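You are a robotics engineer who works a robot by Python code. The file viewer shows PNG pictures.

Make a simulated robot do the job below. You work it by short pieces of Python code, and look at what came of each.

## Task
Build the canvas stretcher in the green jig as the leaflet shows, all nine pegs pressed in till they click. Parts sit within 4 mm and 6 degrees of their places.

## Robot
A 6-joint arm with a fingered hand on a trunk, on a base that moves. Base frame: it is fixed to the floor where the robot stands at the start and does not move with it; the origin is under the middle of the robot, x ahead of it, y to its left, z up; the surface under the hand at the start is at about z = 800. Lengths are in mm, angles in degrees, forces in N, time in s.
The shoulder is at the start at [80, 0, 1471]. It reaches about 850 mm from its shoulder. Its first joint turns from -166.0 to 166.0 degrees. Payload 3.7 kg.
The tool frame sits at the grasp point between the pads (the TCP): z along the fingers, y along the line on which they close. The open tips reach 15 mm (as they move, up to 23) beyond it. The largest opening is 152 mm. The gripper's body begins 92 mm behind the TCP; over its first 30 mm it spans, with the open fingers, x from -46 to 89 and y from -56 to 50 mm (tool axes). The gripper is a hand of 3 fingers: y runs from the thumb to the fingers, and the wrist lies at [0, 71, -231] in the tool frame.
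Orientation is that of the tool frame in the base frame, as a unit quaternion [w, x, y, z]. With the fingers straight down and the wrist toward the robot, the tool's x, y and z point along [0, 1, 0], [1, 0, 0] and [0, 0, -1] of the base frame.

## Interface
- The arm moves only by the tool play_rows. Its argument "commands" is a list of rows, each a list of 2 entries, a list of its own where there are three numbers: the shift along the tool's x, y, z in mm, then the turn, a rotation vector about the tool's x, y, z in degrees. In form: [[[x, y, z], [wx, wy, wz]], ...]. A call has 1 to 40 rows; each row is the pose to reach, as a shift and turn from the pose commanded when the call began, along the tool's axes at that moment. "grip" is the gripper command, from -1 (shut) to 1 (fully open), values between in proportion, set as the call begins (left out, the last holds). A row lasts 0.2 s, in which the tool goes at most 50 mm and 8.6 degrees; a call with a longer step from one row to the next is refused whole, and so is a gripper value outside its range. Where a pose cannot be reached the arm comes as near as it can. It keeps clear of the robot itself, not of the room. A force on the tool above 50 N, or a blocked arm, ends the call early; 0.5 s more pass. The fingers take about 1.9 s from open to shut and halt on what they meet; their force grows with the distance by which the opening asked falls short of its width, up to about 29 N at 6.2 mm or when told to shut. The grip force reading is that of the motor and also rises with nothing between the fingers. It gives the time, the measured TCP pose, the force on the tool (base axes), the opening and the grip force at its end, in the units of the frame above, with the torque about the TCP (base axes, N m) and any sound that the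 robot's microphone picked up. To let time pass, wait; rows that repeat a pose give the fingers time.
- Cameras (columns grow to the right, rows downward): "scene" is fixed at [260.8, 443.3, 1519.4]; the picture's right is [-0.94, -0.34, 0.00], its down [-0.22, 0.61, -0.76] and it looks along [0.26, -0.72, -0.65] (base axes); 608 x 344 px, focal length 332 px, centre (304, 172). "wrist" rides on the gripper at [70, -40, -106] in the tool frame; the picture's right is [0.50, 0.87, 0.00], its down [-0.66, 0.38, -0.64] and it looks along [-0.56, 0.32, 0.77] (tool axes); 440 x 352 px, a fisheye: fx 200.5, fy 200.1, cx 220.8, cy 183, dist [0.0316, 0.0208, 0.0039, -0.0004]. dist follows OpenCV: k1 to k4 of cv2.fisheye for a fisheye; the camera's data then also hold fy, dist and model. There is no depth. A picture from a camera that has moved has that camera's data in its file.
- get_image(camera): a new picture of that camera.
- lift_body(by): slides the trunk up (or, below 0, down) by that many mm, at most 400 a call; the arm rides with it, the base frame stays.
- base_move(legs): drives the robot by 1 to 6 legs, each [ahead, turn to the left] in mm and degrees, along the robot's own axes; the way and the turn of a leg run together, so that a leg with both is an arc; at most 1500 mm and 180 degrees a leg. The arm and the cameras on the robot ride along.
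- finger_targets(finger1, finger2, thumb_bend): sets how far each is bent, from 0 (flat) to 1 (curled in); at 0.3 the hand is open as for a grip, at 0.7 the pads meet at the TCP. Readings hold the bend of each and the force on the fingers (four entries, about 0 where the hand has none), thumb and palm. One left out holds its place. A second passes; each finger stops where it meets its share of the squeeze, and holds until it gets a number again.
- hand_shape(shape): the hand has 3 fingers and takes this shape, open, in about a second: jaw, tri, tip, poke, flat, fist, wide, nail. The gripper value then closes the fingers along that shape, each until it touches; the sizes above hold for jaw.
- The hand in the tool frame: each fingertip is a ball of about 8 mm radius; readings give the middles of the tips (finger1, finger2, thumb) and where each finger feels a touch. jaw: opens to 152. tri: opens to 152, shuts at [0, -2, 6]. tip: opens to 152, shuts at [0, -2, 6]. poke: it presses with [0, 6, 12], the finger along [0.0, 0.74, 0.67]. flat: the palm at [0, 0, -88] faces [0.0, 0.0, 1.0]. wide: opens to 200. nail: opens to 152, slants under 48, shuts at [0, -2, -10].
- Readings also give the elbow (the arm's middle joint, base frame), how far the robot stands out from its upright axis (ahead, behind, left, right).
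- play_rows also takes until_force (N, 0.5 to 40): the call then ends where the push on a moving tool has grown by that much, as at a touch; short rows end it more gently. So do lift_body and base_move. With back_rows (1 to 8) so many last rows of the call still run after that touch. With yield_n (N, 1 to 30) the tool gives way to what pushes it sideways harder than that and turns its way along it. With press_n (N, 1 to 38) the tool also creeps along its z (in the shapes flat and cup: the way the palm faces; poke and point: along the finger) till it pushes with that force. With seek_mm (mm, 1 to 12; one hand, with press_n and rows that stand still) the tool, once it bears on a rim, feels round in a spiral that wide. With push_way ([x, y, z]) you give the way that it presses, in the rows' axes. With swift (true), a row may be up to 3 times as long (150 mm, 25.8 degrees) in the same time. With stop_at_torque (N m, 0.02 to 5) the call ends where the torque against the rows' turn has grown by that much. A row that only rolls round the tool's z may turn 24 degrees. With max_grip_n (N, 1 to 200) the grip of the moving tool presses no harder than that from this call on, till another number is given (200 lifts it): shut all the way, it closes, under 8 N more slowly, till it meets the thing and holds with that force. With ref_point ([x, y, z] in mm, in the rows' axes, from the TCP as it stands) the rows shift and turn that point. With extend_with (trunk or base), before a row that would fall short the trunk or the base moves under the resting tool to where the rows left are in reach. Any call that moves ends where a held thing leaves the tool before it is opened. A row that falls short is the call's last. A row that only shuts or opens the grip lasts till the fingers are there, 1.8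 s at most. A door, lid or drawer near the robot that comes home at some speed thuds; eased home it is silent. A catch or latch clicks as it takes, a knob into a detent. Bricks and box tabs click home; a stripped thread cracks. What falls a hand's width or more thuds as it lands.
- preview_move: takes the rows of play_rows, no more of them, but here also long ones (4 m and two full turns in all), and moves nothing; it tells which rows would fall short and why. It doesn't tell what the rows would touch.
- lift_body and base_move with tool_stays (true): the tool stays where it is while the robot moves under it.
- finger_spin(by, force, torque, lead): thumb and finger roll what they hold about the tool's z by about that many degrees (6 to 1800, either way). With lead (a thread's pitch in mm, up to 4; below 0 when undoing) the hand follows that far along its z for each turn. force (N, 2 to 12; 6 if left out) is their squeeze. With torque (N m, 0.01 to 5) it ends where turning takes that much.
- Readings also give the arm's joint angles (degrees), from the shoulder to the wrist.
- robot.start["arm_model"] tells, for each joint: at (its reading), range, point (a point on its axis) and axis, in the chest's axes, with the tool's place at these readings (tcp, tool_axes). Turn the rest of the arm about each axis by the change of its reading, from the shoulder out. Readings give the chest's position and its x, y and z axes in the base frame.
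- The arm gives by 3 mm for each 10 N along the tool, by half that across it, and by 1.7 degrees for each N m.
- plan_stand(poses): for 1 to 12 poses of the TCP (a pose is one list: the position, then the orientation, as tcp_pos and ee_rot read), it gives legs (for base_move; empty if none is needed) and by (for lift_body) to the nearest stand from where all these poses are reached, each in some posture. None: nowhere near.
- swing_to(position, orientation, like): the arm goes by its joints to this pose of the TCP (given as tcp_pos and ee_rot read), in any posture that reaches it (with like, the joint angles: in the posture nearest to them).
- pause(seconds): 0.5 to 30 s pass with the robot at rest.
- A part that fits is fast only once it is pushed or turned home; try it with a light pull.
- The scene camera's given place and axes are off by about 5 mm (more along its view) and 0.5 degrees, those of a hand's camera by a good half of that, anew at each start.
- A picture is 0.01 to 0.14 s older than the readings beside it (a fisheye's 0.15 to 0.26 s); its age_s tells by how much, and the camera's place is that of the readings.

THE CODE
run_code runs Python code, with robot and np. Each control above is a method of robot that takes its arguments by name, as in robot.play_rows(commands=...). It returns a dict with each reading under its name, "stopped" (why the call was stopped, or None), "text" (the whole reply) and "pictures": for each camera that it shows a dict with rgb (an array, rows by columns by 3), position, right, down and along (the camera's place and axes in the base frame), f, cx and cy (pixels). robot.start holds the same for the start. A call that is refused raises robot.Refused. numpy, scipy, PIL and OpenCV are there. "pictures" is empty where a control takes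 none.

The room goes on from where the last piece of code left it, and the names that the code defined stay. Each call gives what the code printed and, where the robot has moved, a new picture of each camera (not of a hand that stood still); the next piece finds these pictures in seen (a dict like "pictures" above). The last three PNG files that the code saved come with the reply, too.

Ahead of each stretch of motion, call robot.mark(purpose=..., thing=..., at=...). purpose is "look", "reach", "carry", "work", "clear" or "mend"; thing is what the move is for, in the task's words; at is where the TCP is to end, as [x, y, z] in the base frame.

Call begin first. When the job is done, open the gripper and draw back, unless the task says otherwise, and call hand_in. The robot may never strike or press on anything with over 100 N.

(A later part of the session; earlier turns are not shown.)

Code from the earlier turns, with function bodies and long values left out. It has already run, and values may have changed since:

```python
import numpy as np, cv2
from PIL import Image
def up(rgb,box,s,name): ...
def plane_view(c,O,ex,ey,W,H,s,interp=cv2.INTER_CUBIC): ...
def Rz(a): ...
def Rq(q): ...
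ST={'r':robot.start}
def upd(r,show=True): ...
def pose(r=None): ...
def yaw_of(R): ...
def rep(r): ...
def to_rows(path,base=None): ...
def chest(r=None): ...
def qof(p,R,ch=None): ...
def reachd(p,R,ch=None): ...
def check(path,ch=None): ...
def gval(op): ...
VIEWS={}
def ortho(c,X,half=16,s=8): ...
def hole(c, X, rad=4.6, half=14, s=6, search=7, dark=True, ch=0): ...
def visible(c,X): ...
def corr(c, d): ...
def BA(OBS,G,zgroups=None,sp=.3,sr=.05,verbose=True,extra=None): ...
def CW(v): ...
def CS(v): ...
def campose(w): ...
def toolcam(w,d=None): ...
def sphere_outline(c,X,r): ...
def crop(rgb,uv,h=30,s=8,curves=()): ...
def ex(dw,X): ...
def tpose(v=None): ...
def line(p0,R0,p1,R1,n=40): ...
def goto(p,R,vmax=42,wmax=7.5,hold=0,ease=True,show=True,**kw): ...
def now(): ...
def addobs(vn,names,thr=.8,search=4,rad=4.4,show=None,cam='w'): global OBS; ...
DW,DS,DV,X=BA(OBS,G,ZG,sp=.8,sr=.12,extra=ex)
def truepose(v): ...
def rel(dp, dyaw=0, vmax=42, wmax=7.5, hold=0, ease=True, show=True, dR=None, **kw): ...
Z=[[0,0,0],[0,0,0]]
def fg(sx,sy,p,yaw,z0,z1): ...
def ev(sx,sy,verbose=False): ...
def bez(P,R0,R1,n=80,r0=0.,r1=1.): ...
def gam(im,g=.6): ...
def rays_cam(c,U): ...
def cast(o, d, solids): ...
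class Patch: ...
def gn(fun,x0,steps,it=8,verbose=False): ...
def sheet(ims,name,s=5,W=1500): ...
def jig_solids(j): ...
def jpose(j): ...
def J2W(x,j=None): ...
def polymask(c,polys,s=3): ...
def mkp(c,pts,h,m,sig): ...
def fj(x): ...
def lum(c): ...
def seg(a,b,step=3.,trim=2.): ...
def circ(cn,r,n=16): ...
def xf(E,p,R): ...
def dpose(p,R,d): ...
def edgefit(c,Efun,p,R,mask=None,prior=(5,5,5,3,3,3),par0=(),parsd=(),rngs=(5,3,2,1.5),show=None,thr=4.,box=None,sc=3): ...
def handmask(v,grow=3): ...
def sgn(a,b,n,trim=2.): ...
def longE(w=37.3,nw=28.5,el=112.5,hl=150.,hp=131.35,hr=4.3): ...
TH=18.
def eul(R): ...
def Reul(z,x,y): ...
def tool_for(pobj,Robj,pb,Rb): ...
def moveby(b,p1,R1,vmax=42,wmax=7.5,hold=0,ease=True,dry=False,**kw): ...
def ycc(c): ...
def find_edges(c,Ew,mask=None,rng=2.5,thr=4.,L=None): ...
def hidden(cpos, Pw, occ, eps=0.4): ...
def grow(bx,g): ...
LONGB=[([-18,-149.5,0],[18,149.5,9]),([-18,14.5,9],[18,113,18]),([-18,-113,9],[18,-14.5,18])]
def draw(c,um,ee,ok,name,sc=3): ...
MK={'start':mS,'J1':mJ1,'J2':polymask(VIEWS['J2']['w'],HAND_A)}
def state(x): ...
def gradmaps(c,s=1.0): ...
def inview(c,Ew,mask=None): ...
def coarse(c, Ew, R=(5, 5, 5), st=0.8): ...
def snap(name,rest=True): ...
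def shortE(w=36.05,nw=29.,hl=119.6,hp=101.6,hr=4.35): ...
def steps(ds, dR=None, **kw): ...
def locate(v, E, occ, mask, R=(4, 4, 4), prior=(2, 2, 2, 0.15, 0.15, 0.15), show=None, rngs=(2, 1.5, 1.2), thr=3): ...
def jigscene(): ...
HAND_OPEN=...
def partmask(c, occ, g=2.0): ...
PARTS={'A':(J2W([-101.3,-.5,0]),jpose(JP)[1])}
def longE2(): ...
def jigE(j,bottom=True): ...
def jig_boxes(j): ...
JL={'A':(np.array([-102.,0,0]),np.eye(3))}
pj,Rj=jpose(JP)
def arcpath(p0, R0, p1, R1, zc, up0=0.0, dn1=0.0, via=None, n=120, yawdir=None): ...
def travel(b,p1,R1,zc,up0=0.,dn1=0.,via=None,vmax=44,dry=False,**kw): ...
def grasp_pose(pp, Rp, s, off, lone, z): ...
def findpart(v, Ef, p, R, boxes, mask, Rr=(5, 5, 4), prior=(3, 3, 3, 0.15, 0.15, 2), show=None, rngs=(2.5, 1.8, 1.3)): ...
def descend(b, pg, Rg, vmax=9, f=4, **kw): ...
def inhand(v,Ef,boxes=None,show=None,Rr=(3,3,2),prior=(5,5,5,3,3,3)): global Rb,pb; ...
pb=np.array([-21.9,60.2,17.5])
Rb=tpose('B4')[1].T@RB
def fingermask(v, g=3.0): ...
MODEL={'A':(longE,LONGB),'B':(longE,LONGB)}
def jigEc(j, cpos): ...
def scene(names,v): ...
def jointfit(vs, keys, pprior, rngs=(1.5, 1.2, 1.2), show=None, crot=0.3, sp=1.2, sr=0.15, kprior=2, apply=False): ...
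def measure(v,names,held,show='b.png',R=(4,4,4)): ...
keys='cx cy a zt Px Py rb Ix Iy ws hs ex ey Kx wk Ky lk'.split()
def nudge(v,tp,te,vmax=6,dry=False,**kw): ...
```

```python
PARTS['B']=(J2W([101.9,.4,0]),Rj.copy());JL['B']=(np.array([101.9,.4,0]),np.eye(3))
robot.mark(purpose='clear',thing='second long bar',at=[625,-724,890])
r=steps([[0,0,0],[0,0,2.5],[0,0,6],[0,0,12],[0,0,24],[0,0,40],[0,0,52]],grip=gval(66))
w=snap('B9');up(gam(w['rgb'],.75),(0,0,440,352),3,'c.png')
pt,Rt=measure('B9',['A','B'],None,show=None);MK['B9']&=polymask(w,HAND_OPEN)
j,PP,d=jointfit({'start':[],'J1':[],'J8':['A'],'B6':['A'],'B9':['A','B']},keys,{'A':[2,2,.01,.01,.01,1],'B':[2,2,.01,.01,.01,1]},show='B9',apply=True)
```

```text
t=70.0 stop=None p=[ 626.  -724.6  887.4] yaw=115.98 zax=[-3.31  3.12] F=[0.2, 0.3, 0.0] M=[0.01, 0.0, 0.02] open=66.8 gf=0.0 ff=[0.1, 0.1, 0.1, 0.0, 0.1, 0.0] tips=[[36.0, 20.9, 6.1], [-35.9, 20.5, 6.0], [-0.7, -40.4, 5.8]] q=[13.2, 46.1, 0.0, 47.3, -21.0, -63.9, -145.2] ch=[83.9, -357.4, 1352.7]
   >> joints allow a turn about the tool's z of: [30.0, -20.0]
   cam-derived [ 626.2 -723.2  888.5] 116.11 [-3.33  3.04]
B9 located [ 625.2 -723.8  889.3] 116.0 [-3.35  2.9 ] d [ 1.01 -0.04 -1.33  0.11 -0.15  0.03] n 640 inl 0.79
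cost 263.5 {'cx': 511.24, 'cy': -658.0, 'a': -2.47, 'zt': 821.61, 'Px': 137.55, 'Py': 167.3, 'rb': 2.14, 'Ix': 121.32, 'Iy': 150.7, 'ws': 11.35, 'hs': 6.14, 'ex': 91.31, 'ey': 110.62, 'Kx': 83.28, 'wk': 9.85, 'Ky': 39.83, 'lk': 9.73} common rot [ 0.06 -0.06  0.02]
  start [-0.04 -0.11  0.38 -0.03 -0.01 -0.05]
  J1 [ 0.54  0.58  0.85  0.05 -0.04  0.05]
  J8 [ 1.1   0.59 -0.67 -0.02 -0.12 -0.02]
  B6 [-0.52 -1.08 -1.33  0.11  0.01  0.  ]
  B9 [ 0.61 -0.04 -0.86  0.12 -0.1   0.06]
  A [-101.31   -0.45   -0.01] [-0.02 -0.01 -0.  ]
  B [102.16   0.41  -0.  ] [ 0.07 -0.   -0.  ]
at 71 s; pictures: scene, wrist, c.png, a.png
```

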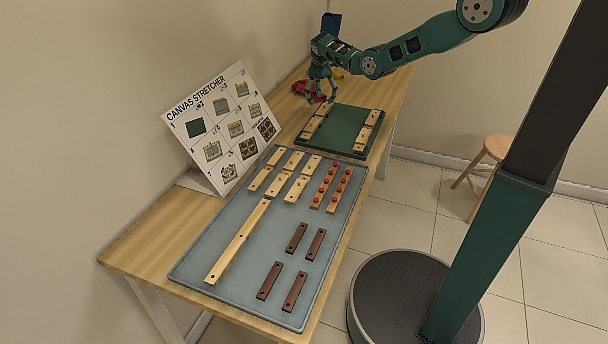

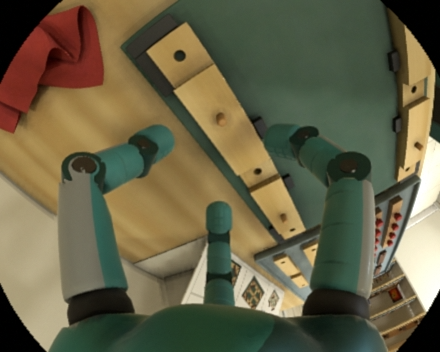

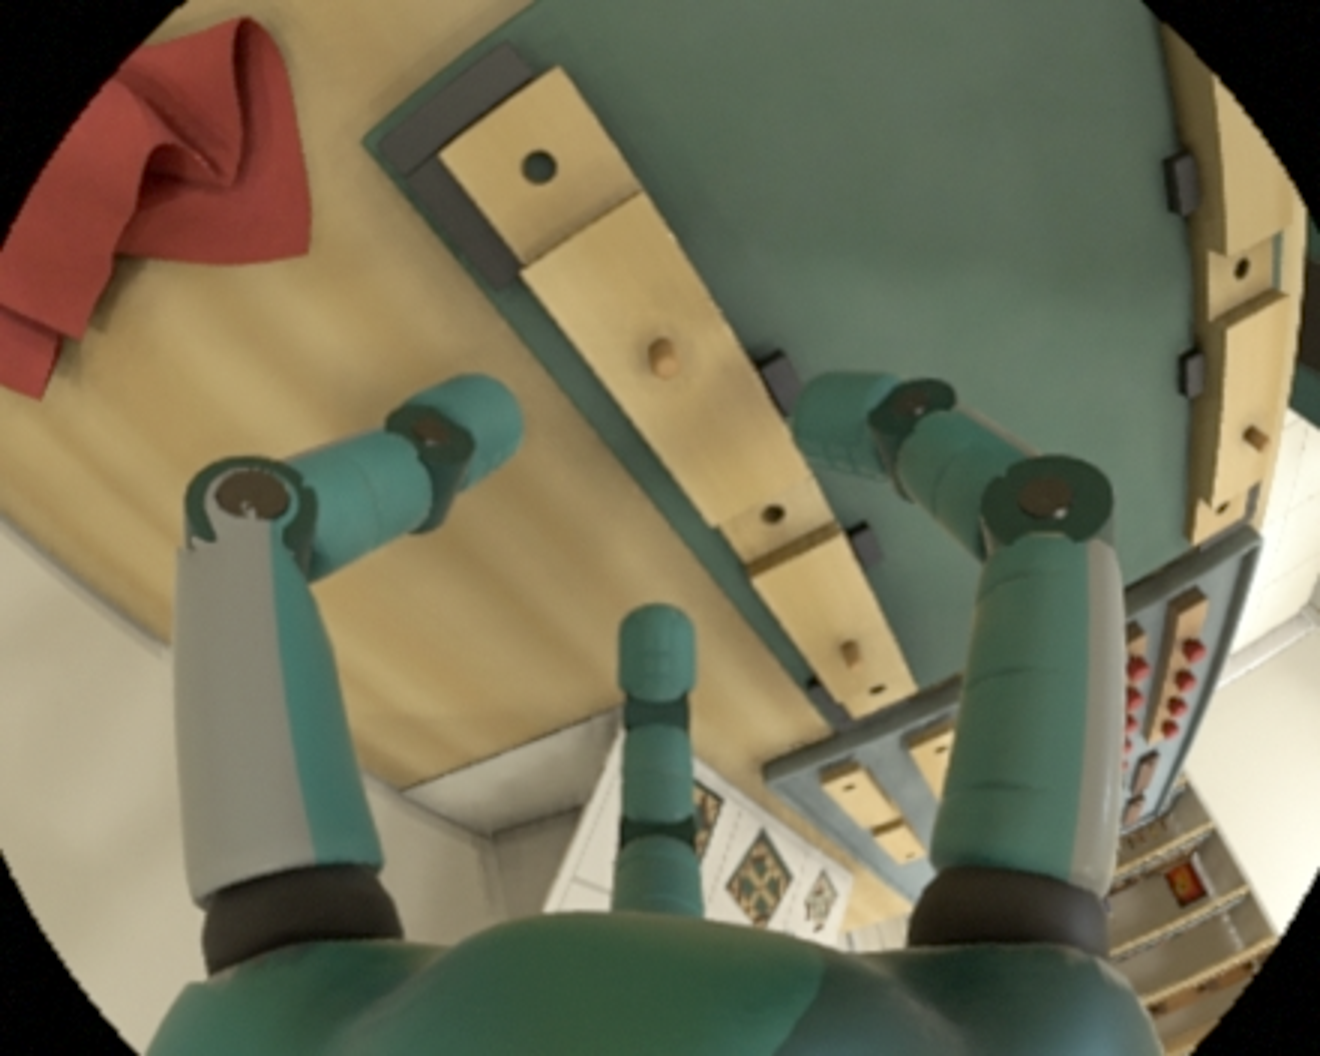

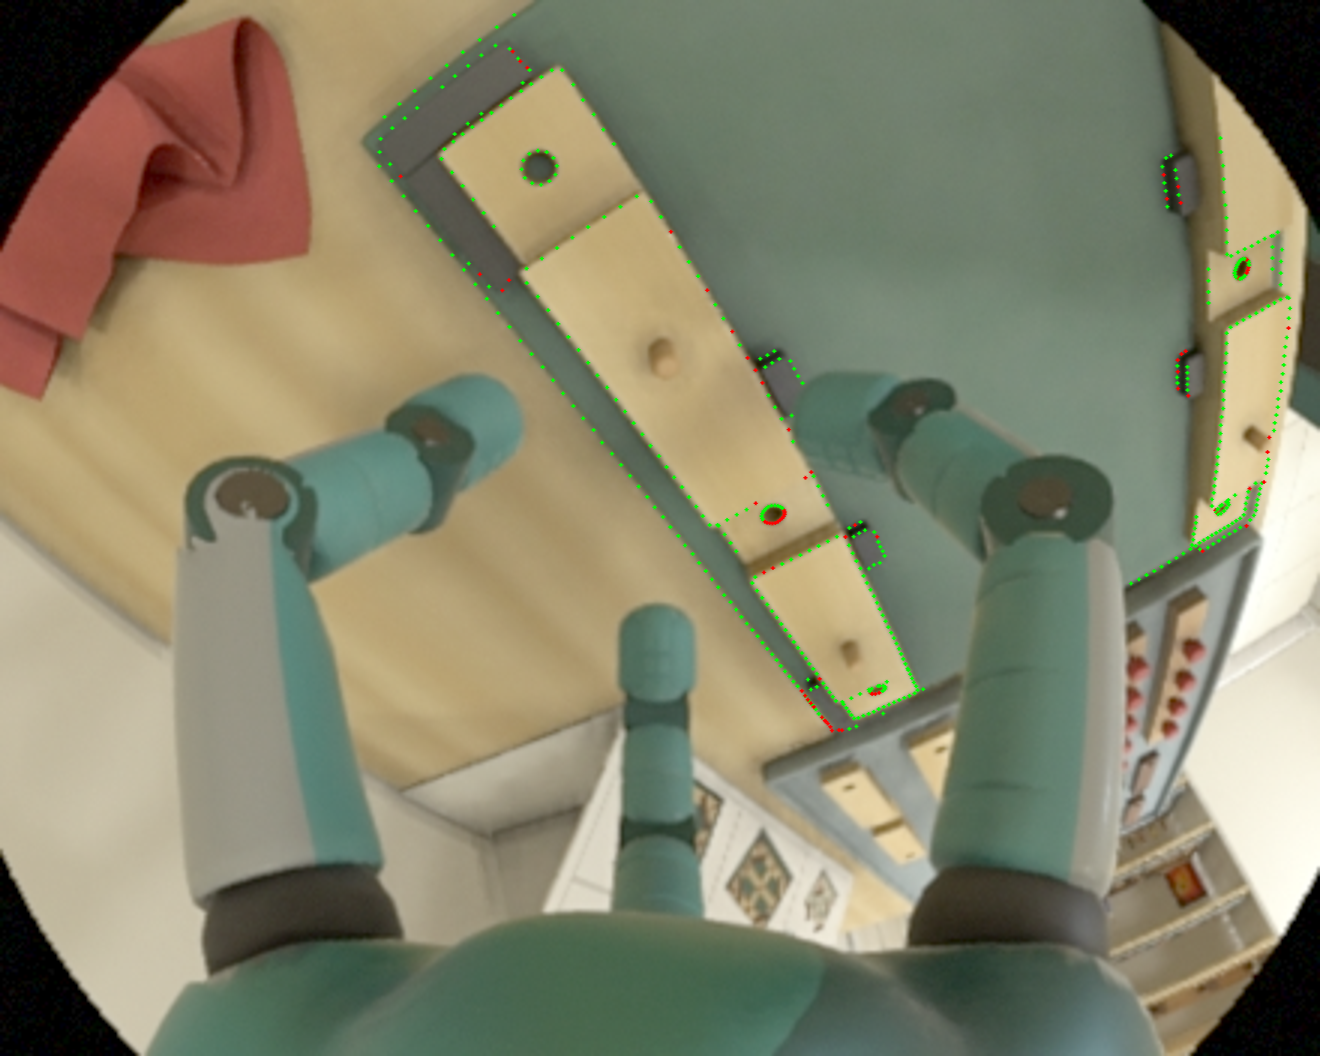

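```python
shortE.__defaults__=(36.05,29.,120.,102.,4.35)
SHORTB=[([-18,-83,0],[18,83,9]),([-18,14.5,9],[18,120,18]),([-18,-120,9],[18,-14.5,18])]
MODEL['S1']=MODEL['S2']=(shortE,SHORTB)
pS=np.array([545.5,-314,806.3]);RS=Rz(-2.35)
pg,Rg=grasp_pose(pS,RS,40,10,'th',858);print(pg,qof(pg,Rg),qof(pg-[0,0,35],Rg))
b=truepose('B9');path=travel(b,pg,Rg,889,dry=True)
print([np.round(qof(*q)).astype(int).tolist() for q in path])
```

```text
[ 537.14855962 -273.62360289  858.        ] [ -39.8268013     6.45747711    0.          106.75251996  -14.77005703  -75.90843472 -158.60719406] [ -39.8268013     5.25694833    0.          100.51052562  -15.38827211  -68.7210682  -156.57617975]
rows 13 min joint margin 10.0 max reach 570.0
every row is in reach
fingertips at the last pose, as now bent (base frame): [[515.0, -308.0, 850.0], [518.0, -236.0, 850.0], [578.0, -275.0, 850.0]]
[[12, 43, 0, 54, -20, -67, -147], [10, 38, 0, 64, -18, -71, -151], [7, 31, 0, 76, -17, -75, -155], [3, 26, 0, 85, -15, -77, -158], [-1, 22, 0, 92, -14, -79, -160], [-6, 18, 0, 99, -13, -81, -161], [-11, 14, 0, 103, -13, -82, -162], [-17, 12, 0, 107, -13, -82, -162], [-23, 10, 0, 110, -13, -83, -162], [-29, 9, 0, 111, -13, -83, -161], [-35, 8, 0, 111, -14, -82, -161], [-39, 7, 0, 109, -15, -79, -159], [-40, 6, 0, 107, -15, -76, -159]]
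at 71 s; pictures: scene, wrist
```

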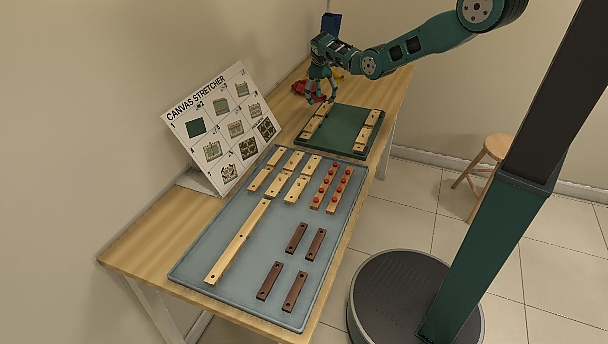

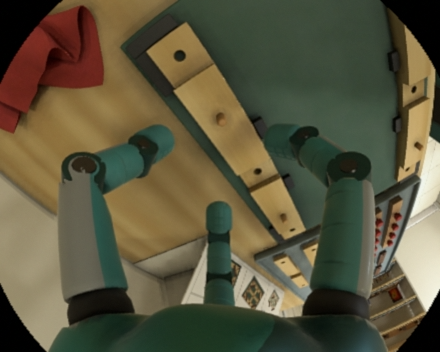

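```python
robot.mark(purpose='reach',thing='first short bar',at=[537,-274,823])
r=upd(robot.play_rows(commands=to_rows(path,b)));now()
w=snap('S1a');up(gam(w['rgb'],.75),(0,0,440,352),3,'a.png')
mh=polymask(w,HAND_OPEN)
pS,RS=findpart('S1a',shortE,pS,RS,SHORTB,mh,show='b.png')
```

```text
t=73.7 stop=None p=[ 535.5 -272.8  856.7] yaw=177.32 zax=[0. 0.] F=[-0.9, 0.2, 1.2] M=[0.01, 0.01, 0.04] open=66.8 gf=0.0 ff=[0.0, 0.0, 0.0, 0.1, 0.0, 0.0] tips=[[36.0, 20.9, 6.1], [-35.9, 20.5, 6.0], [-0.7, -40.4, 5.8]] q=[-40.0, 6.0, 0.0, 106.7, -15.2, -75.5, -157.9] ch=[84.0, -357.3, 1352.7]
   >> joints allow a turn about the tool's z of: [80.0, -10.0]
   cam-derived [ 536.  -271.3  857.1] 177.24 [0.06 0.07]
part [ 545.84 -312.45  806.84] [-2.4  -0.02  0.  ] coarse [0.6 1.4 0.8] 146 0.95
at 74 s; pictures: scene, wrist, a.png, b.png
```

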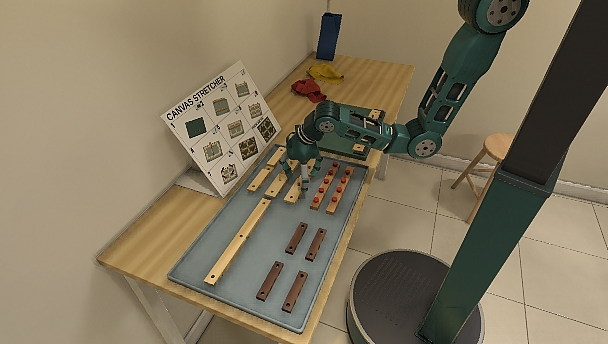

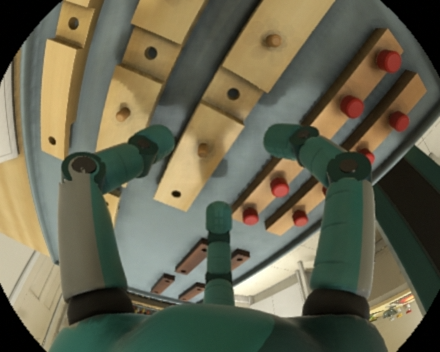

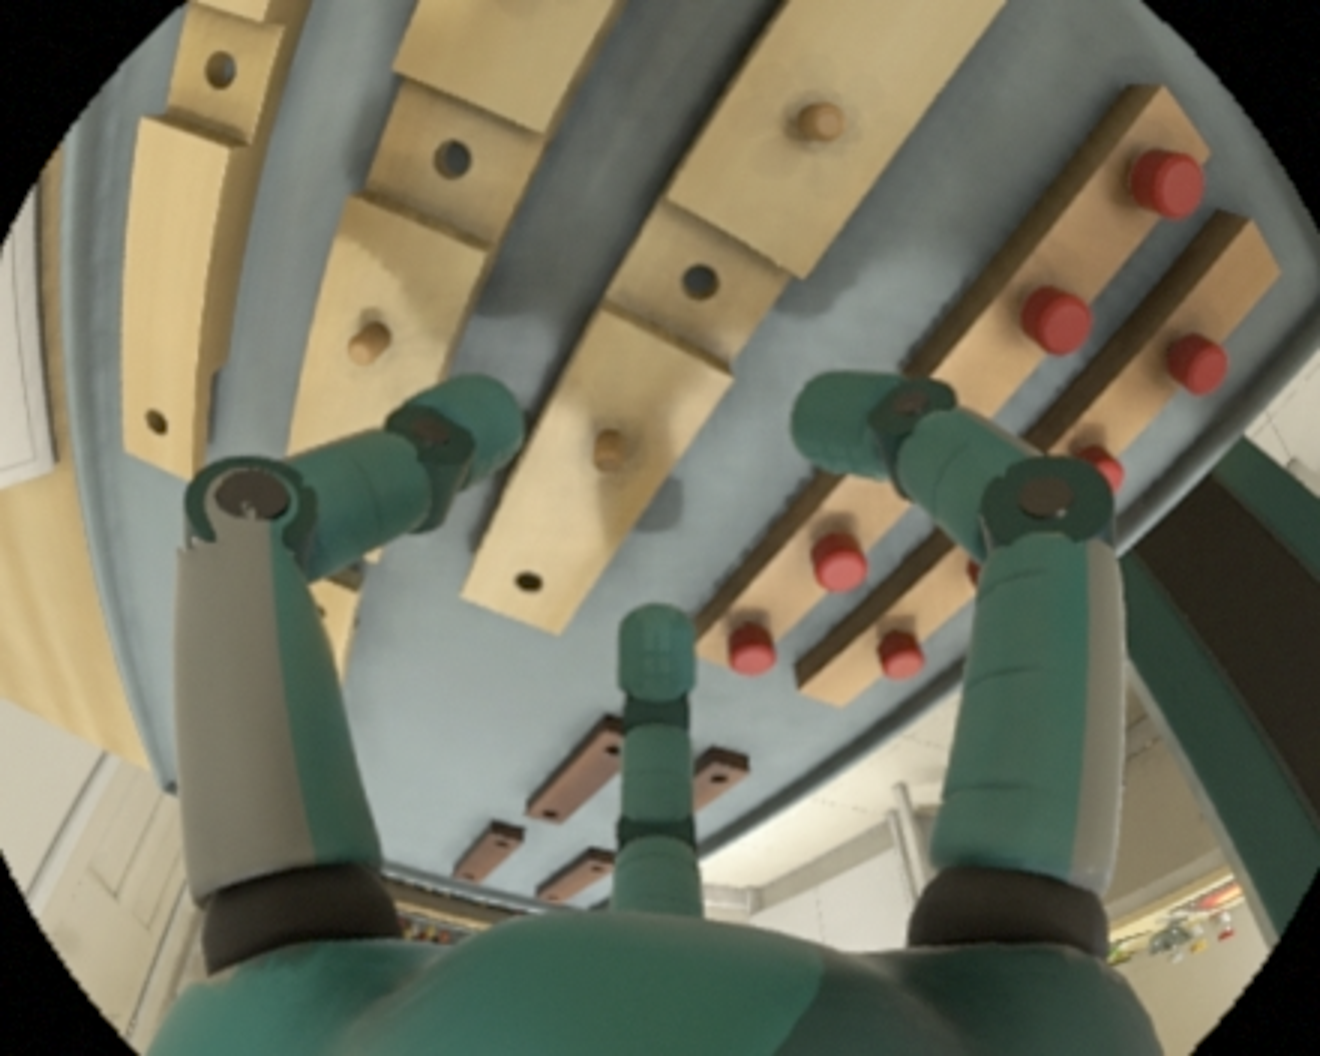

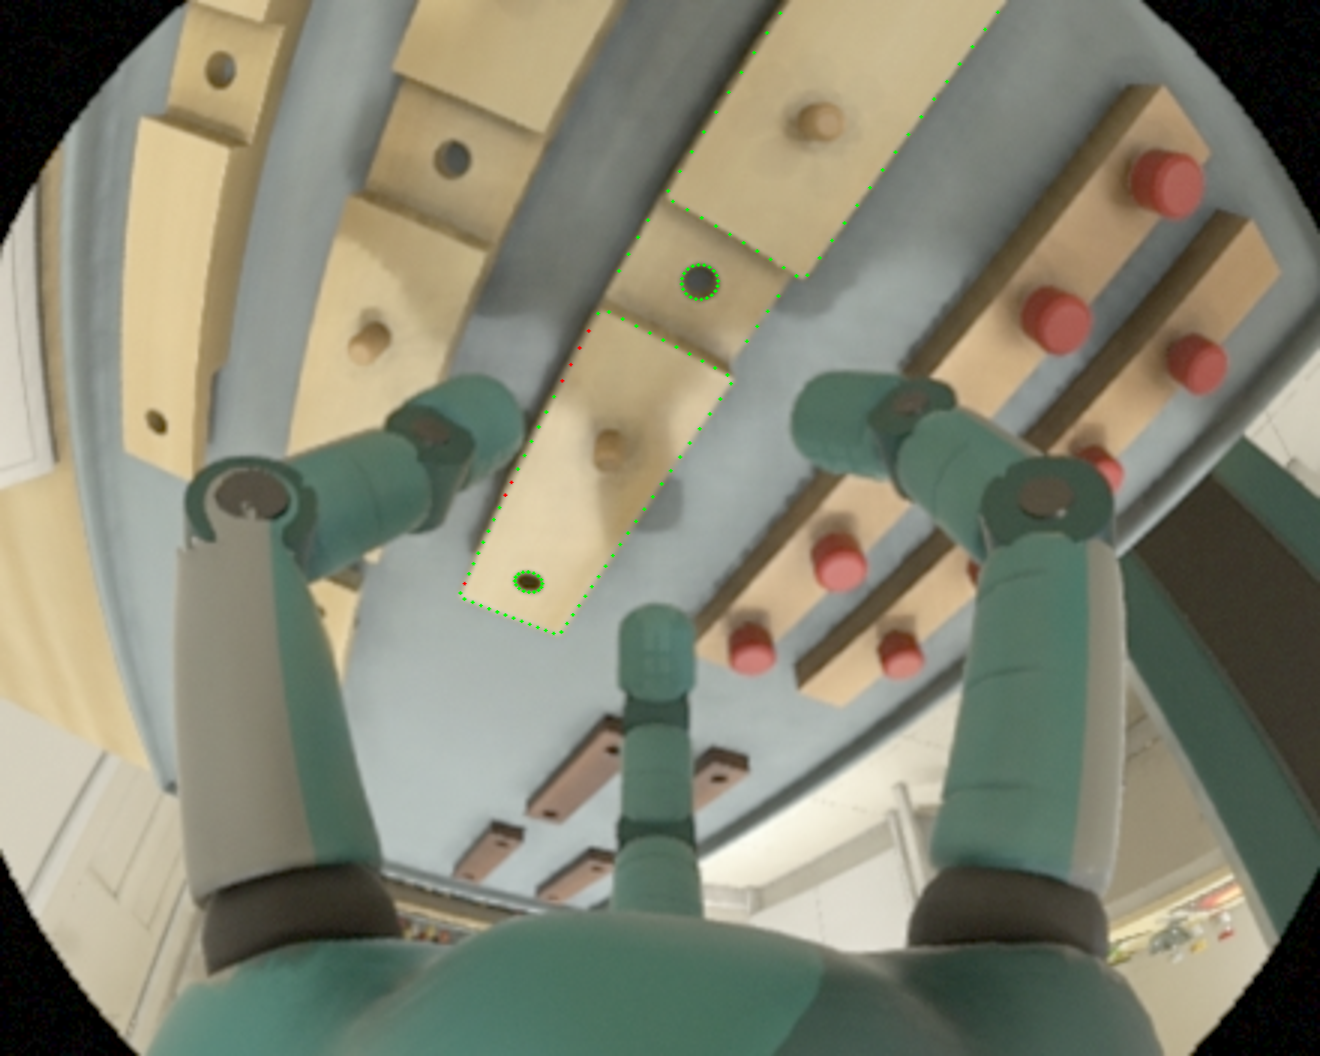

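```python
pg,Rg=grasp_pose(pS,RS,43,10.5,'th',pS[2]+17.0);print(pg)
r=descend(tpose('S1a'),pg,Rg,vmax=5)
if r['stopped'] is None:
    r=upd(robot.play_rows(commands=[Z,Z,Z],grip=gval(20),max_grip_n=18))
w=snap('S1b');rep(ST['r'])
pt,Rt=tpose('S1b');pb=Rt.T@(pS-pt);Rb=Rt.T@RS
print(np.round(pb,2));inhand('S1b',shortE,SHORTB,Rr=(4,4,3));inhand('S1b',shortE,SHORTB,show='b.png')
```

```text
[ 537.14773885 -269.04387285  823.84151036]
t=76.0 stop=None p=[ 538.3 -269.3  821.3] yaw=177.73 zax=[0.08 0.08] F=[0.8, -0.2, 0.3] M=[0.04, -0.01, -0.03] open=66.8 gf=0.0 ff=[0.0, 0.0, 0.0, 0.0, 0.1, 0.1] tips=[[36.0, 20.9, 6.1], [-35.9, 20.5, 6.0], [-0.7, -40.4, 5.8]] q=[-40.3, 5.5, 0.0, 99.9, -15.7, -68.3, -156.1] ch=[84.1, -357.3, 1352.7]
   >> joints allow a turn about the tool's z of: [90.0, -10.0]
   cam-derived [ 539.2 -269.1  824. ] 177.85 [0.19 0.13]
t=77.6 stop=None p=[ 538.1 -269.3  821.4] yaw=177.73 zax=[0.24 0.08] F=[-0.6, -0.7, 0.9] M=[-0.01, 0.0, 0.0] open=45.7 gf=18.0 ff=[12.3, 12.4, 0.1, 0.0, 24.6, 0.1] tips=[[18.7, 10.7, 3.0], [-18.2, 11.2, 3.0], [0.1, -37.1, 7.2]] q=[-40.3, 5.5, 0.0, 99.9, -15.7, -68.3, -156.0] ch=[84.0, -357.4, 1352.7]
   >> mean force: [-0.14, 0.15, 0.22]
   >> touch: [[19.4, 5.2, 6.7], [-18.2, 5.1, 6.4], [-0.3, -31.0, 5.8]]
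   >> joints allow a turn about the tool's z of: [90.0, -10.0]
t=78.1 stop=None p=[ 538.2 -269.3  821.4] yaw=177.73 zax=[0.24 0.08] F=[-0.6, 1.0, 0.9] M=[-0.03, 0.0, 0.02] open=45.5 gf=17.7 ff=[12.5, 12.1, 0.0, 0.0, 24.4, 0.0] tips=[[17.8, 11.4, 2.9], [-18.1, 9.9, 3.9], [0.1, -37.1, 7.2]] q=[-40.3, 5.5, 0.0, 99.9, -15.7, -68.3, -156.0] ch=[84.0, -357.4, 1352.7]
   >> mean force: [-0.58, 0.18, 0.32]
   >> touch: [[17.5, 4.1, 6.6], [-18.6, 4.8, 5.8], [0.2, -31.5, 5.7]]
[43.12 -8.34 17.31]
in hand [ 44.53 -12.58  16.03] [179.77  -0.12   2.92] 128 0.92
in hand [ 44.53 -12.57  16.04] [179.77  -0.12   2.95] 128 0.92
at 78 s; pictures: scene, wrist, b.png
```

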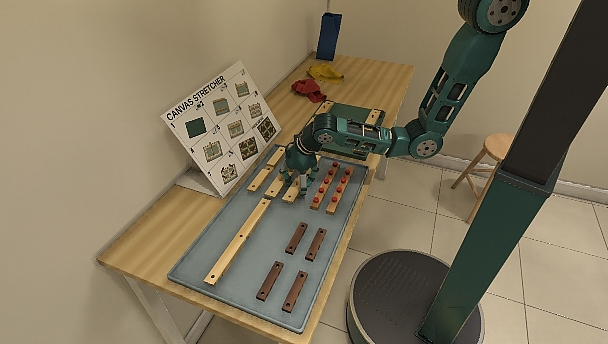

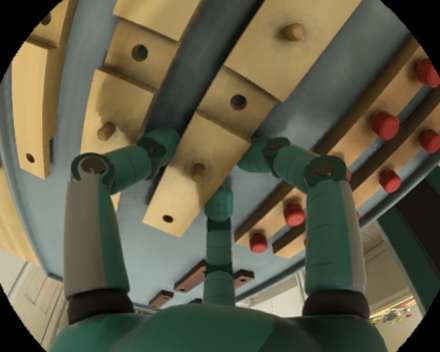

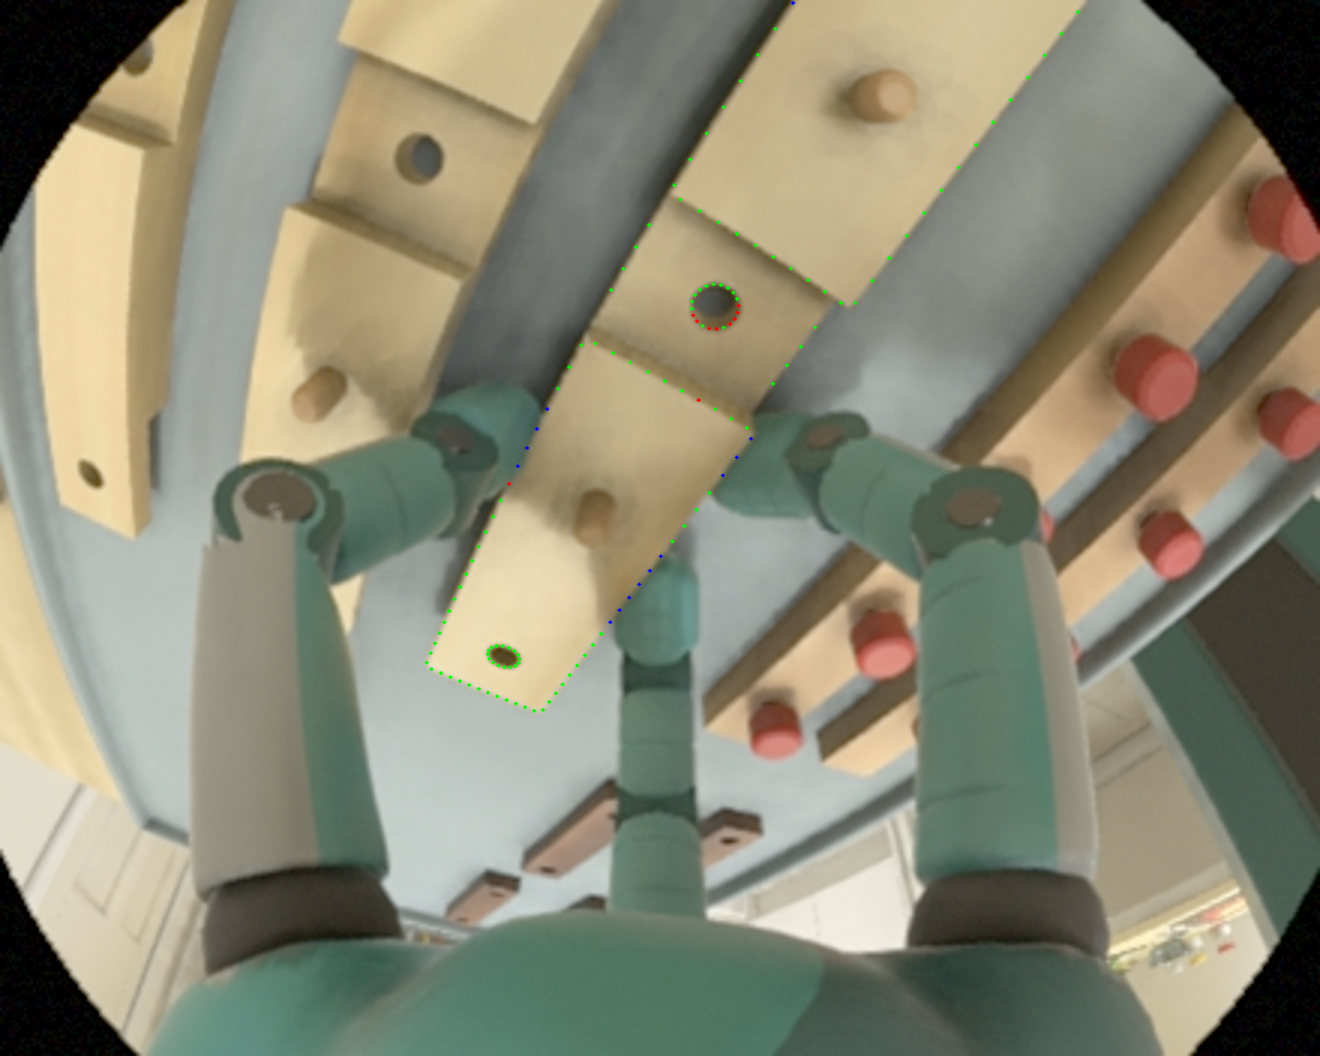

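```python
def crossE(w=28.,nw=29.,hl=120.,hp=102.,hr=4.35):
    return shortE(w,nw,hl,hp,hr)
SCB=[([-14,-83,0],[14,83,9]),([-14,14.5,9],[14,120,18]),([-14,-120,9],[14,-14.5,18])]
def lcE(w=28.,hl=149.65,hp=131.4,hr=4.35):
    h=w/2;E=[]
    for a in(1,-1): E+=[sgn([a*h,-hl,TH],[a*h,hl,TH],60),sgn([-h,a*hl,TH],[h,a*hl,TH],12),circ([0,a*hp,TH],hr,16)]
    return np.vstack(E+[circ([0,0,TH],hr,20)])
LCB=[([-14,-149.5,9],[14,149.5,18]),([-14,14.5,0],[14,113,9]),([-14,-113,0],[14,-14.5,9])]
def side(v,p,R,x,y0,y1,s=12):
    im=gam(plane_view(CW(v),p+R@[x,y0,24],R[:,1],[0,0,-1],y1-y0,30,s)).copy()
    for y in range(int(np.ceil(y0/5))*5,int(y1),5):
        q=int((y-y0)*s);cv2.line(im,(q,0),(q,25 if y%10==0 else 12),(0,0,255),1)
        for z in(0,9,18): cv2.drawMarker(im,(q,int((24-z)*s)),(255,0,0),cv2.MARKER_CROSS,5,1)
        if y%10==0: cv2.putText(im,str(y),(q+2,22),0,.45,(0,0,255),1)
    return im
m1=polymask(VIEWS['B1']['w'],HAND_OPEN)
pS2,RS2=findpart('B1',shortE,np.array([610.3,-317,805.8]),Rz(-2.35),SHORTB,m1,Rr=(2,2,0),prior=(2,2,.3,.05,.05,.2))
pL,RL=findpart('B1',lcE,np.array([622,-29.8,805.8]),Rz(-2.3),LCB,m1,Rr=(2,2,0),prior=(2,2,.3,.05,.05,1))
ims=[side('B1',pS2,RS2,-18,70,130),side('B1',pL,RL,-14,-155,-95)]
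pC,RC=findpart('S1a',crossE,np.array([676,-317.5,806.8]),Rz(-2.3),SCB,mh,Rr=(2,2,0),prior=(2,2,.3,.05,.05,1))
m2=polymask(VIEWS['A_lo']['w'],HAND_OPEN)
ims+=[side('S1a',pC,RC,-14,65,125),side('A_dn2',X['L1']-[0,0,18+1.6]+[.2,.7,0],Rz(-2.3),14,-30,30)]
Image.fromarray(np.vstack([np.hstack(ims[:2]),np.hstack(ims[2:])])).save('a.png')
for v,Ef,p_,R_,m_,par in(('B1',lcE,pL,RL,m1,(28,149.65,131.4,4.35)),('S1a',crossE,pC,RC,mh,(28,29,120,102,4.35)),('S1a',shortE,pS,RS,mh,(36,29,120,102,4.35))):
    print(edgefit(CW(v),Ef,p_,R_,m_,prior=(2,2,.1,.05,.05,1),par0=par,parsd=[1]*len(par),rngs=(1.5,1.2))[3])
```

```text
part [ 610.15 -316.37  805.6 ] [-2.37 -0.01  0.01] coarse [-0.4  0.4  0. ] 47 1.0
part [621.86 -29.27 805.87] [-2.34  0.01 -0.  ] coarse [-0.4  0.4  0. ] 134 0.98
part [ 675.17 -317.51  806.42] [-2.5  -0.01  0.01] coarse [-1.2 -0.4  0. ] 109 1.0
{'n': 135, 'med': 0.08, 'inl': 0.98, 'd': array([  0.02,  -0.01,   0.  ,  -0.  ,  -0.  ,  -0.  ,  28.13, 149.53, 131.62,   4.28])}
{'n': 109, 'med': 0.09, 'inl': 1.0, 'd': array([ -0.02,  -0.02,   0.  ,  -0.  ,   0.  ,  -0.01,  27.81,  29.21, 119.99, 101.96,   4.45])}
{'n': 146, 'med': 0.09, 'inl': 0.96, 'd': array([ -0.  ,   0.02,  -0.  ,   0.  ,   0.  ,  -0.  ,  36.03,  29.24, 119.97, 101.91,   4.34])}
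at 78 s; pictures: a.png
```

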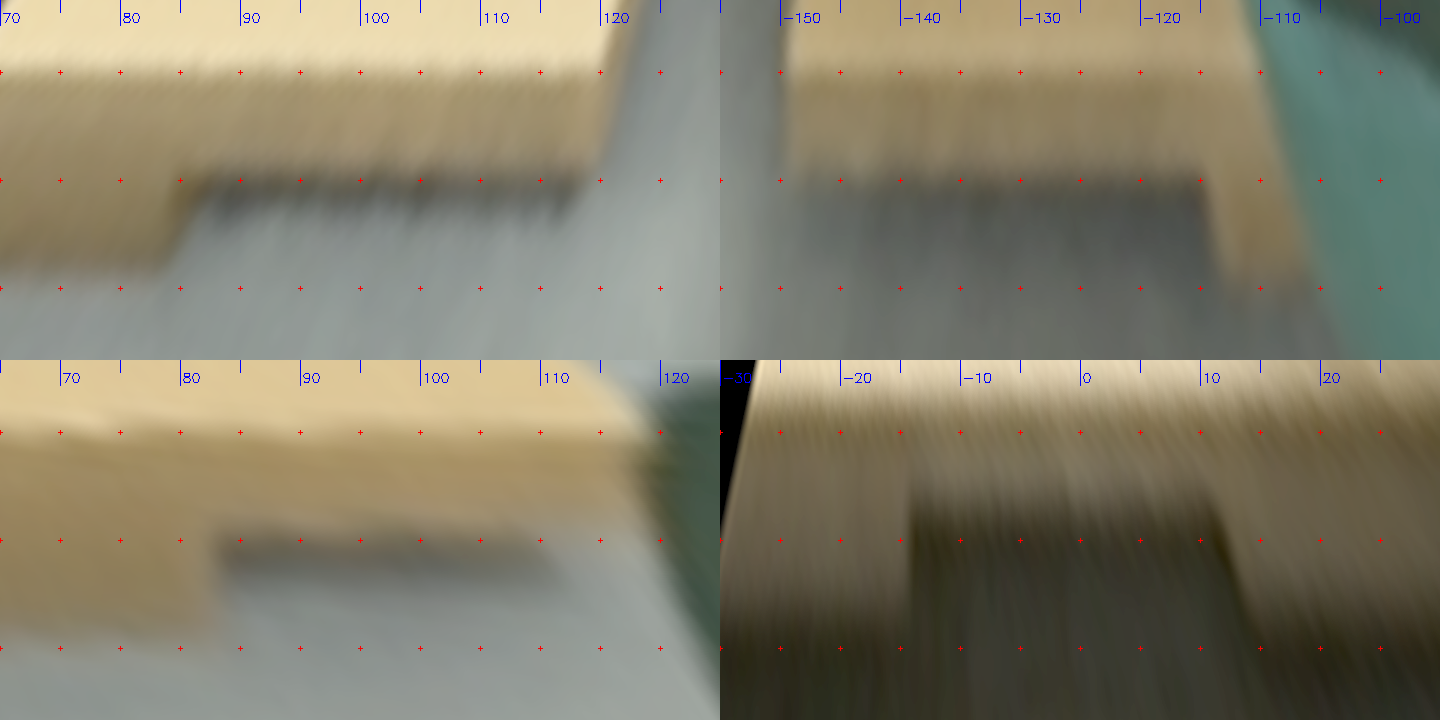

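```python
p1,R1=tool_for(J2W([1.5,-132.8,22]),Rj@Reul(-90+.2,1.5,1.0),pb,Rb);print(p1,yaw_of(R1),np.degrees(R1[:2,2]),qof(p1,R1),reachd(p1-[0,0,22],R1))
b=tpose('S1b');path=travel(b,p1,R1,895,up0=30,dry=True,vmax=42)
print([np.round(np.r_[q[0],yaw_of(q[1])]).astype(int).tolist() for q in path])
```

```text
[ 551.52338992 -779.21156237  860.45546469] 87.90474564596045 [ 1.54056632 -2.01722084] [  19.59994362   37.97555277    0.           55.97340218  -34.04982489  -68.40773629 -120.96636141] 577.2249324276086
rows 16 min joint margin 13.1 max reach 566.6
every row is in reach
fingertips at the last pose, as now bent (base frame): [[533.0, -769.0, 857.0], [569.0, -771.0, 858.0], [550.0, -817.0, 855.0]]
[[539, -269, 838, 178], [539, -271, 865, 177], [540, -301, 891, 172], [541, -342, 895, 165], [542, -383, 895, 158], [543, -425, 895, 150], [544, -466, 895, 143], [545, -507, 895, 136], [546, -548, 895, 129], [547, -589, 895, 121], [548, -631, 895, 114], [549, -672, 895, 107], [550, -713, 895, 100], [551, -754, 890, 92], [551, -775, 873, 89], [552, -779, 860, 88]]
at 78 s; pictures: scene, wrist
```

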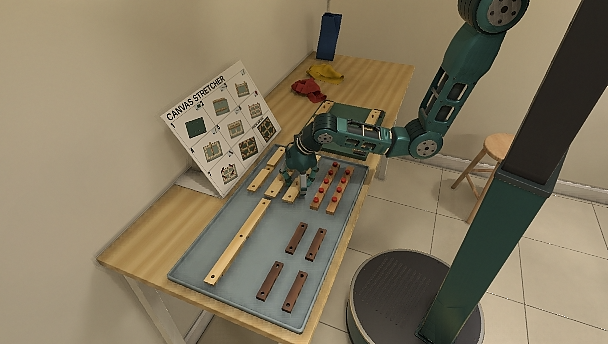

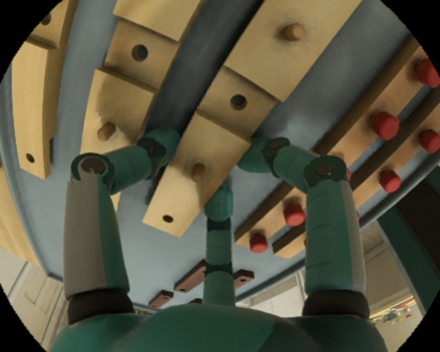

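```python
robot.mark(purpose='carry',thing='first short bar',at=[550,-778,838])
r=upd(robot.play_rows(commands=to_rows(path,b)));now()
w=snap('S1c')
inhand('S1c',shortE,SHORTB);inhand('S1c',shortE,SHORTB,show='a.png')
pt,Rt=measure('S1c',['A','B'],SHORTB)
```

```text
t=81.8 stop=None p=[ 552.3 -781.7  860.9] yaw=87.79 zax=[ 1.45 -2.2 ] F=[0.0, 0.7, -0.3] M=[0.0, -0.05, 0.0] open=44.9 gf=18.5 ff=[11.9, 11.8, 0.1, 0.1, 23.9, 0.1] tips=[[18.3, 9.5, 2.8], [-18.1, 9.9, 3.9], [0.1, -37.1, 7.2]] q=[19.6, 38.4, 0.0, 54.9, -34.5, -67.9, -120.5] ch=[84.1, -357.5, 1352.7]
   >> touch: [[18.2, 4.8, 7.1], [-18.3, 4.6, 7.0], [0.3, -31.5, 6.3]]
   >> joints allow a turn about the tool's z of: [30.0, -40.0]
   cam-derived [ 551.9 -779.8  860.4] 87.75 [ 1.53 -2.2 ]
in hand [ 44.28 -12.77  16.64] [179.65   0.65   2.71] 125 0.9
in hand [ 44.28 -12.77  16.64] [179.65   0.65   2.7 ] 125 0.9
S1c located [ 551.1 -780.2  861.6] 87.52 [ 1.61 -2.44] d [ 0.39 -0.13 -1.78 -0.   -0.35  0.09] n 251 inl 0.83
part in jig [   1.35 -133.87   22.59] [-90.26   2.38   0.34]
at 82 s; pictures: scene, wrist, a.png, b.png
```

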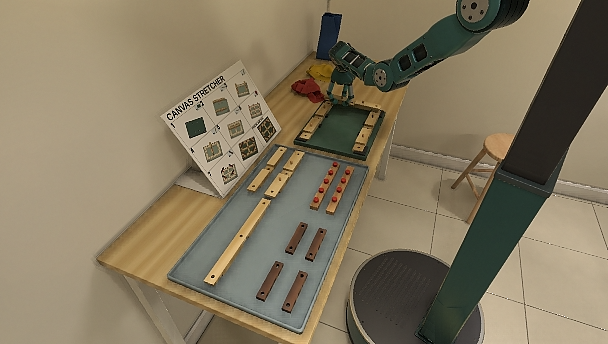

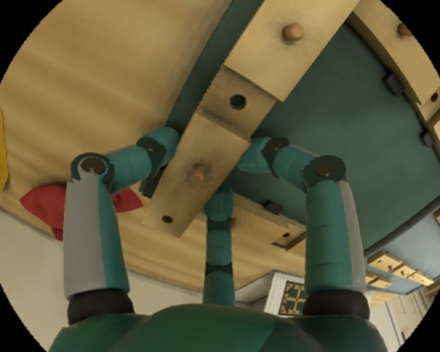

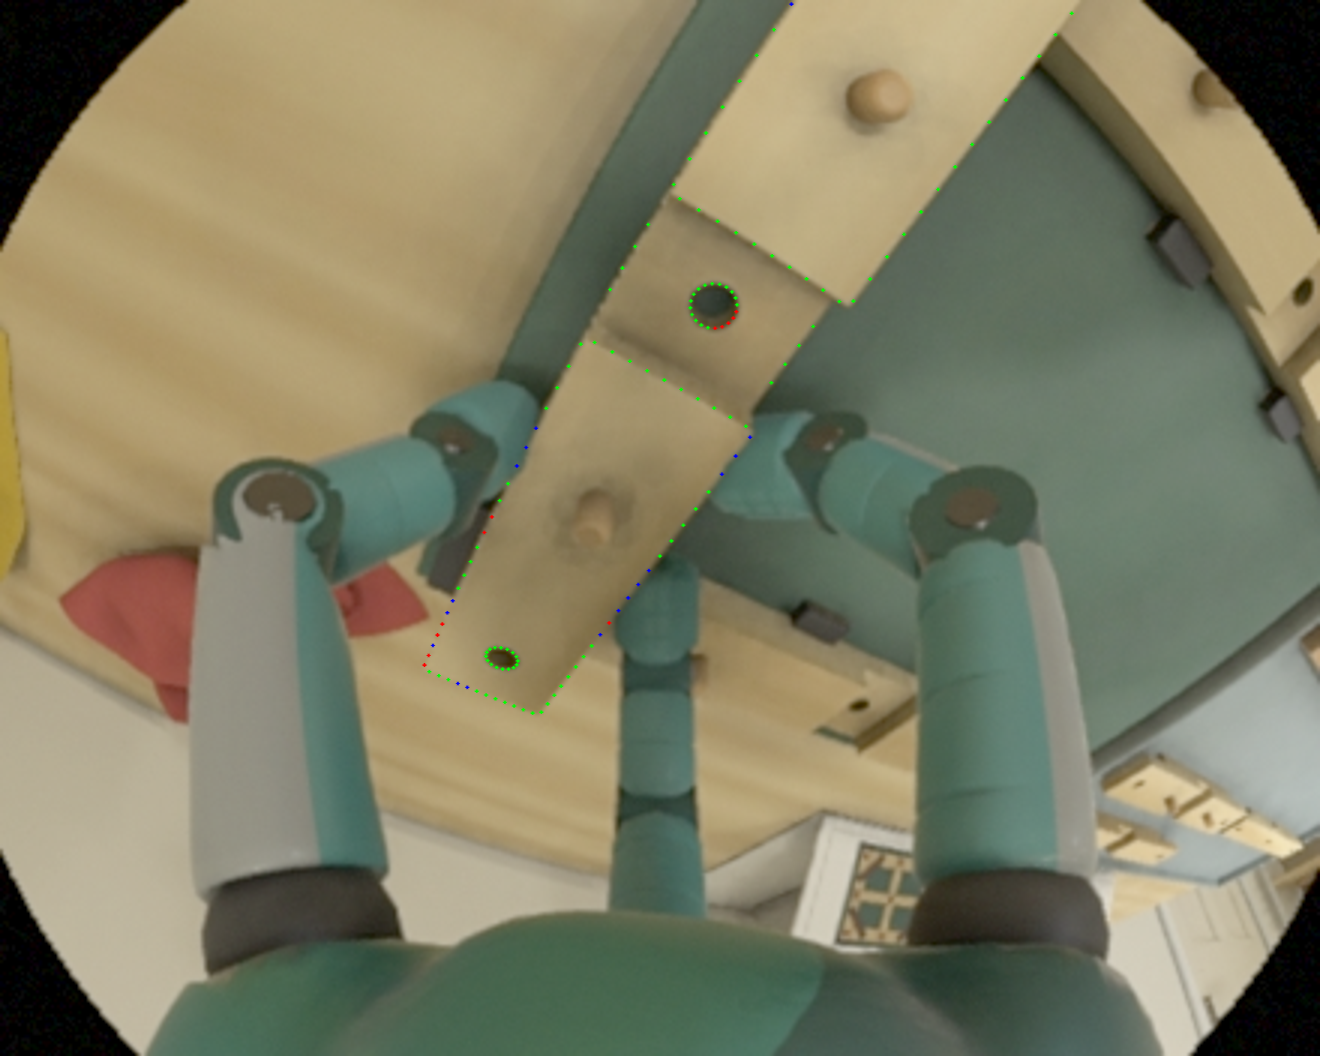

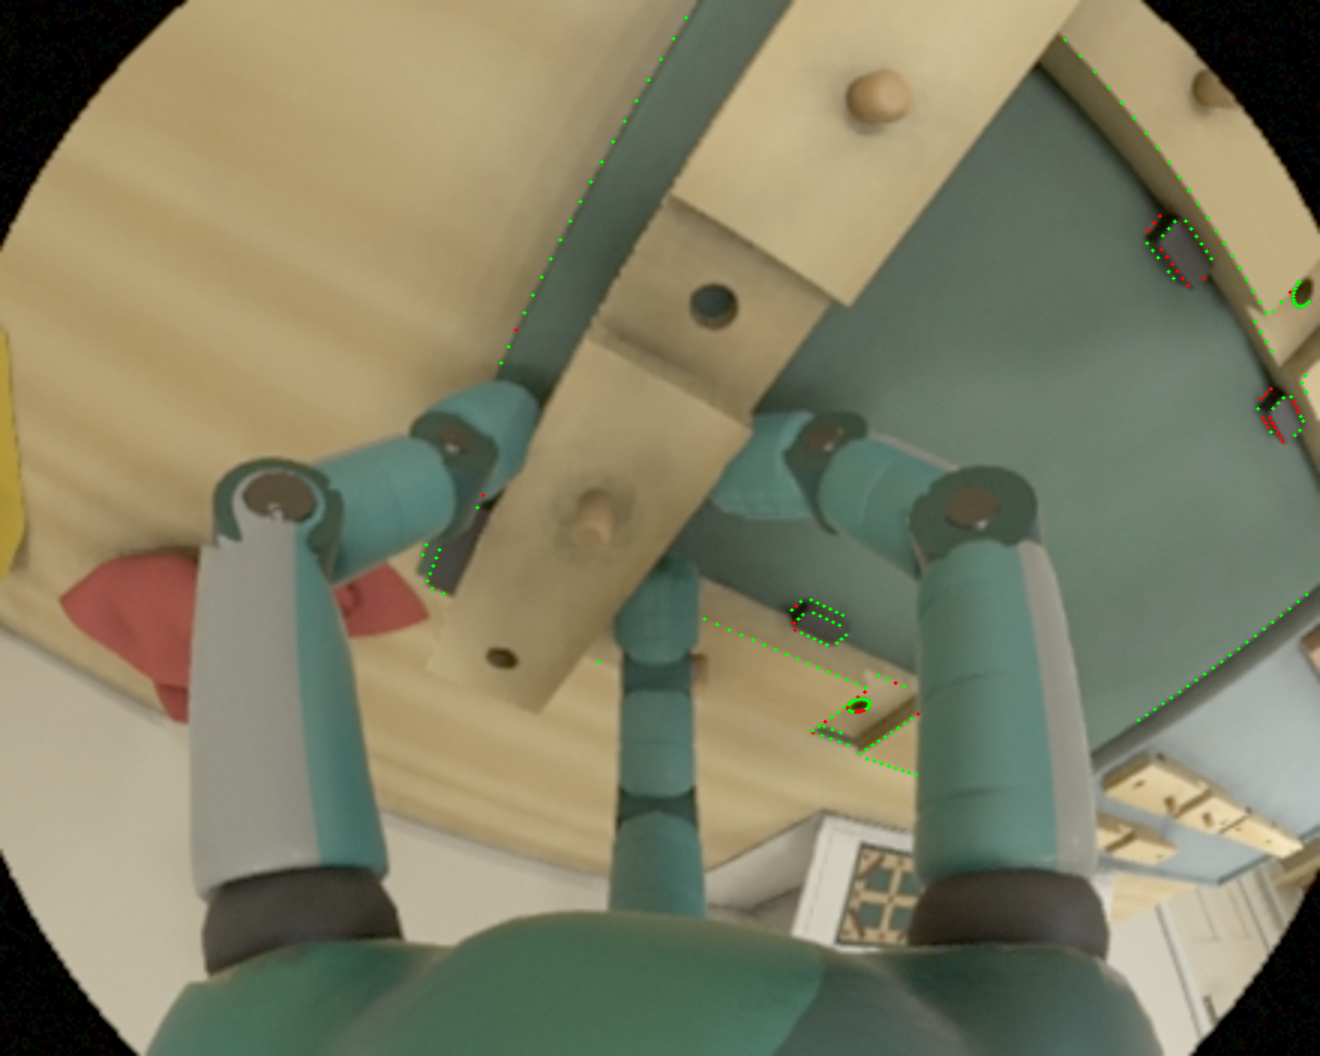

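```python
def nudge(v,tp,te,vmax=4,f=4,**kw):
    pt,Rt=truepose(v);p1,R1=tool_for(J2W(tp),Rj@Reul(*te),pb,Rb)
    print('shift',np.round(p1-pt,1),'reach %.1f'%reachd(p1,R1))
    return descend((pt,Rt),p1,R1,vmax=vmax,f=f,**kw)
def look(v,names,Ef,boxes,show=None):
    snap(v);print('   rest',ST['r'].get('mean force'),ST['r']['moment'],ST['r']['finger forces']);inhand(v,Ef,boxes);inhand(v,Ef,boxes,show=show)
    return measure(v,names,boxes,show='b.png')
r=nudge('S1c',[1.8,-132.9,9.0],[-89.8,2.0,.3])
pt,Rt=look('S1d',['A','B'],shortE,SHORTB)
```

```text
shift [  0.5   1.3 -13.9] reach 572.5
t=83.6 stop=None p=[ 550.7 -778.9  846.6] yaw=88.26 zax=[ 0.99 -2.42] F=[0.2, 0.4, -0.9] M=[0.04, -0.01, 0.04] open=46.2 gf=17.9 ff=[11.8, 12.0, 0.0, 0.0, 23.8, 0.0] tips=[[18.3, 9.5, 2.8], [-18.1, 9.9, 3.9], [0.1, -37.1, 7.2]] q=[19.4, 38.5, 0.0, 51.7, -35.5, -65.4, -118.9] ch=[84.2, -357.6, 1352.7]
   >> touch: [[17.9, 5.8, 7.5], [-17.8, 5.5, 8.1], [-1.1, -31.0, 6.0]]
   >> joints allow a turn about the tool's z of: [30.0, -40.0]
   cam-derived [ 551.8 -778.5  848.7] 88.39 [ 0.98 -2.43]
   rest [0.41, -0.06, -0.56] [0.03, -0.04, -0.03] [12.0, 11.7, 0.0, 0.0, 23.6, 0.0]
in hand [ 44.33 -12.73  16.26] [179.64   0.34   2.74] 124 0.92
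in hand [ 44.33 -12.73  16.26] [179.64   0.34   2.74] 124 0.92
S1d located [ 550.9 -778.8  848.3] 88.11 [ 1.24 -2.6 ] d [ 0.95 -1.24 -0.4  -0.14 -0.4   0.04] n 223 inl 0.77
part in jig [   0.99 -132.88   10.02] [-89.7    1.68   0.19]
at 84 s; pictures: scene, wrist, b.png
```

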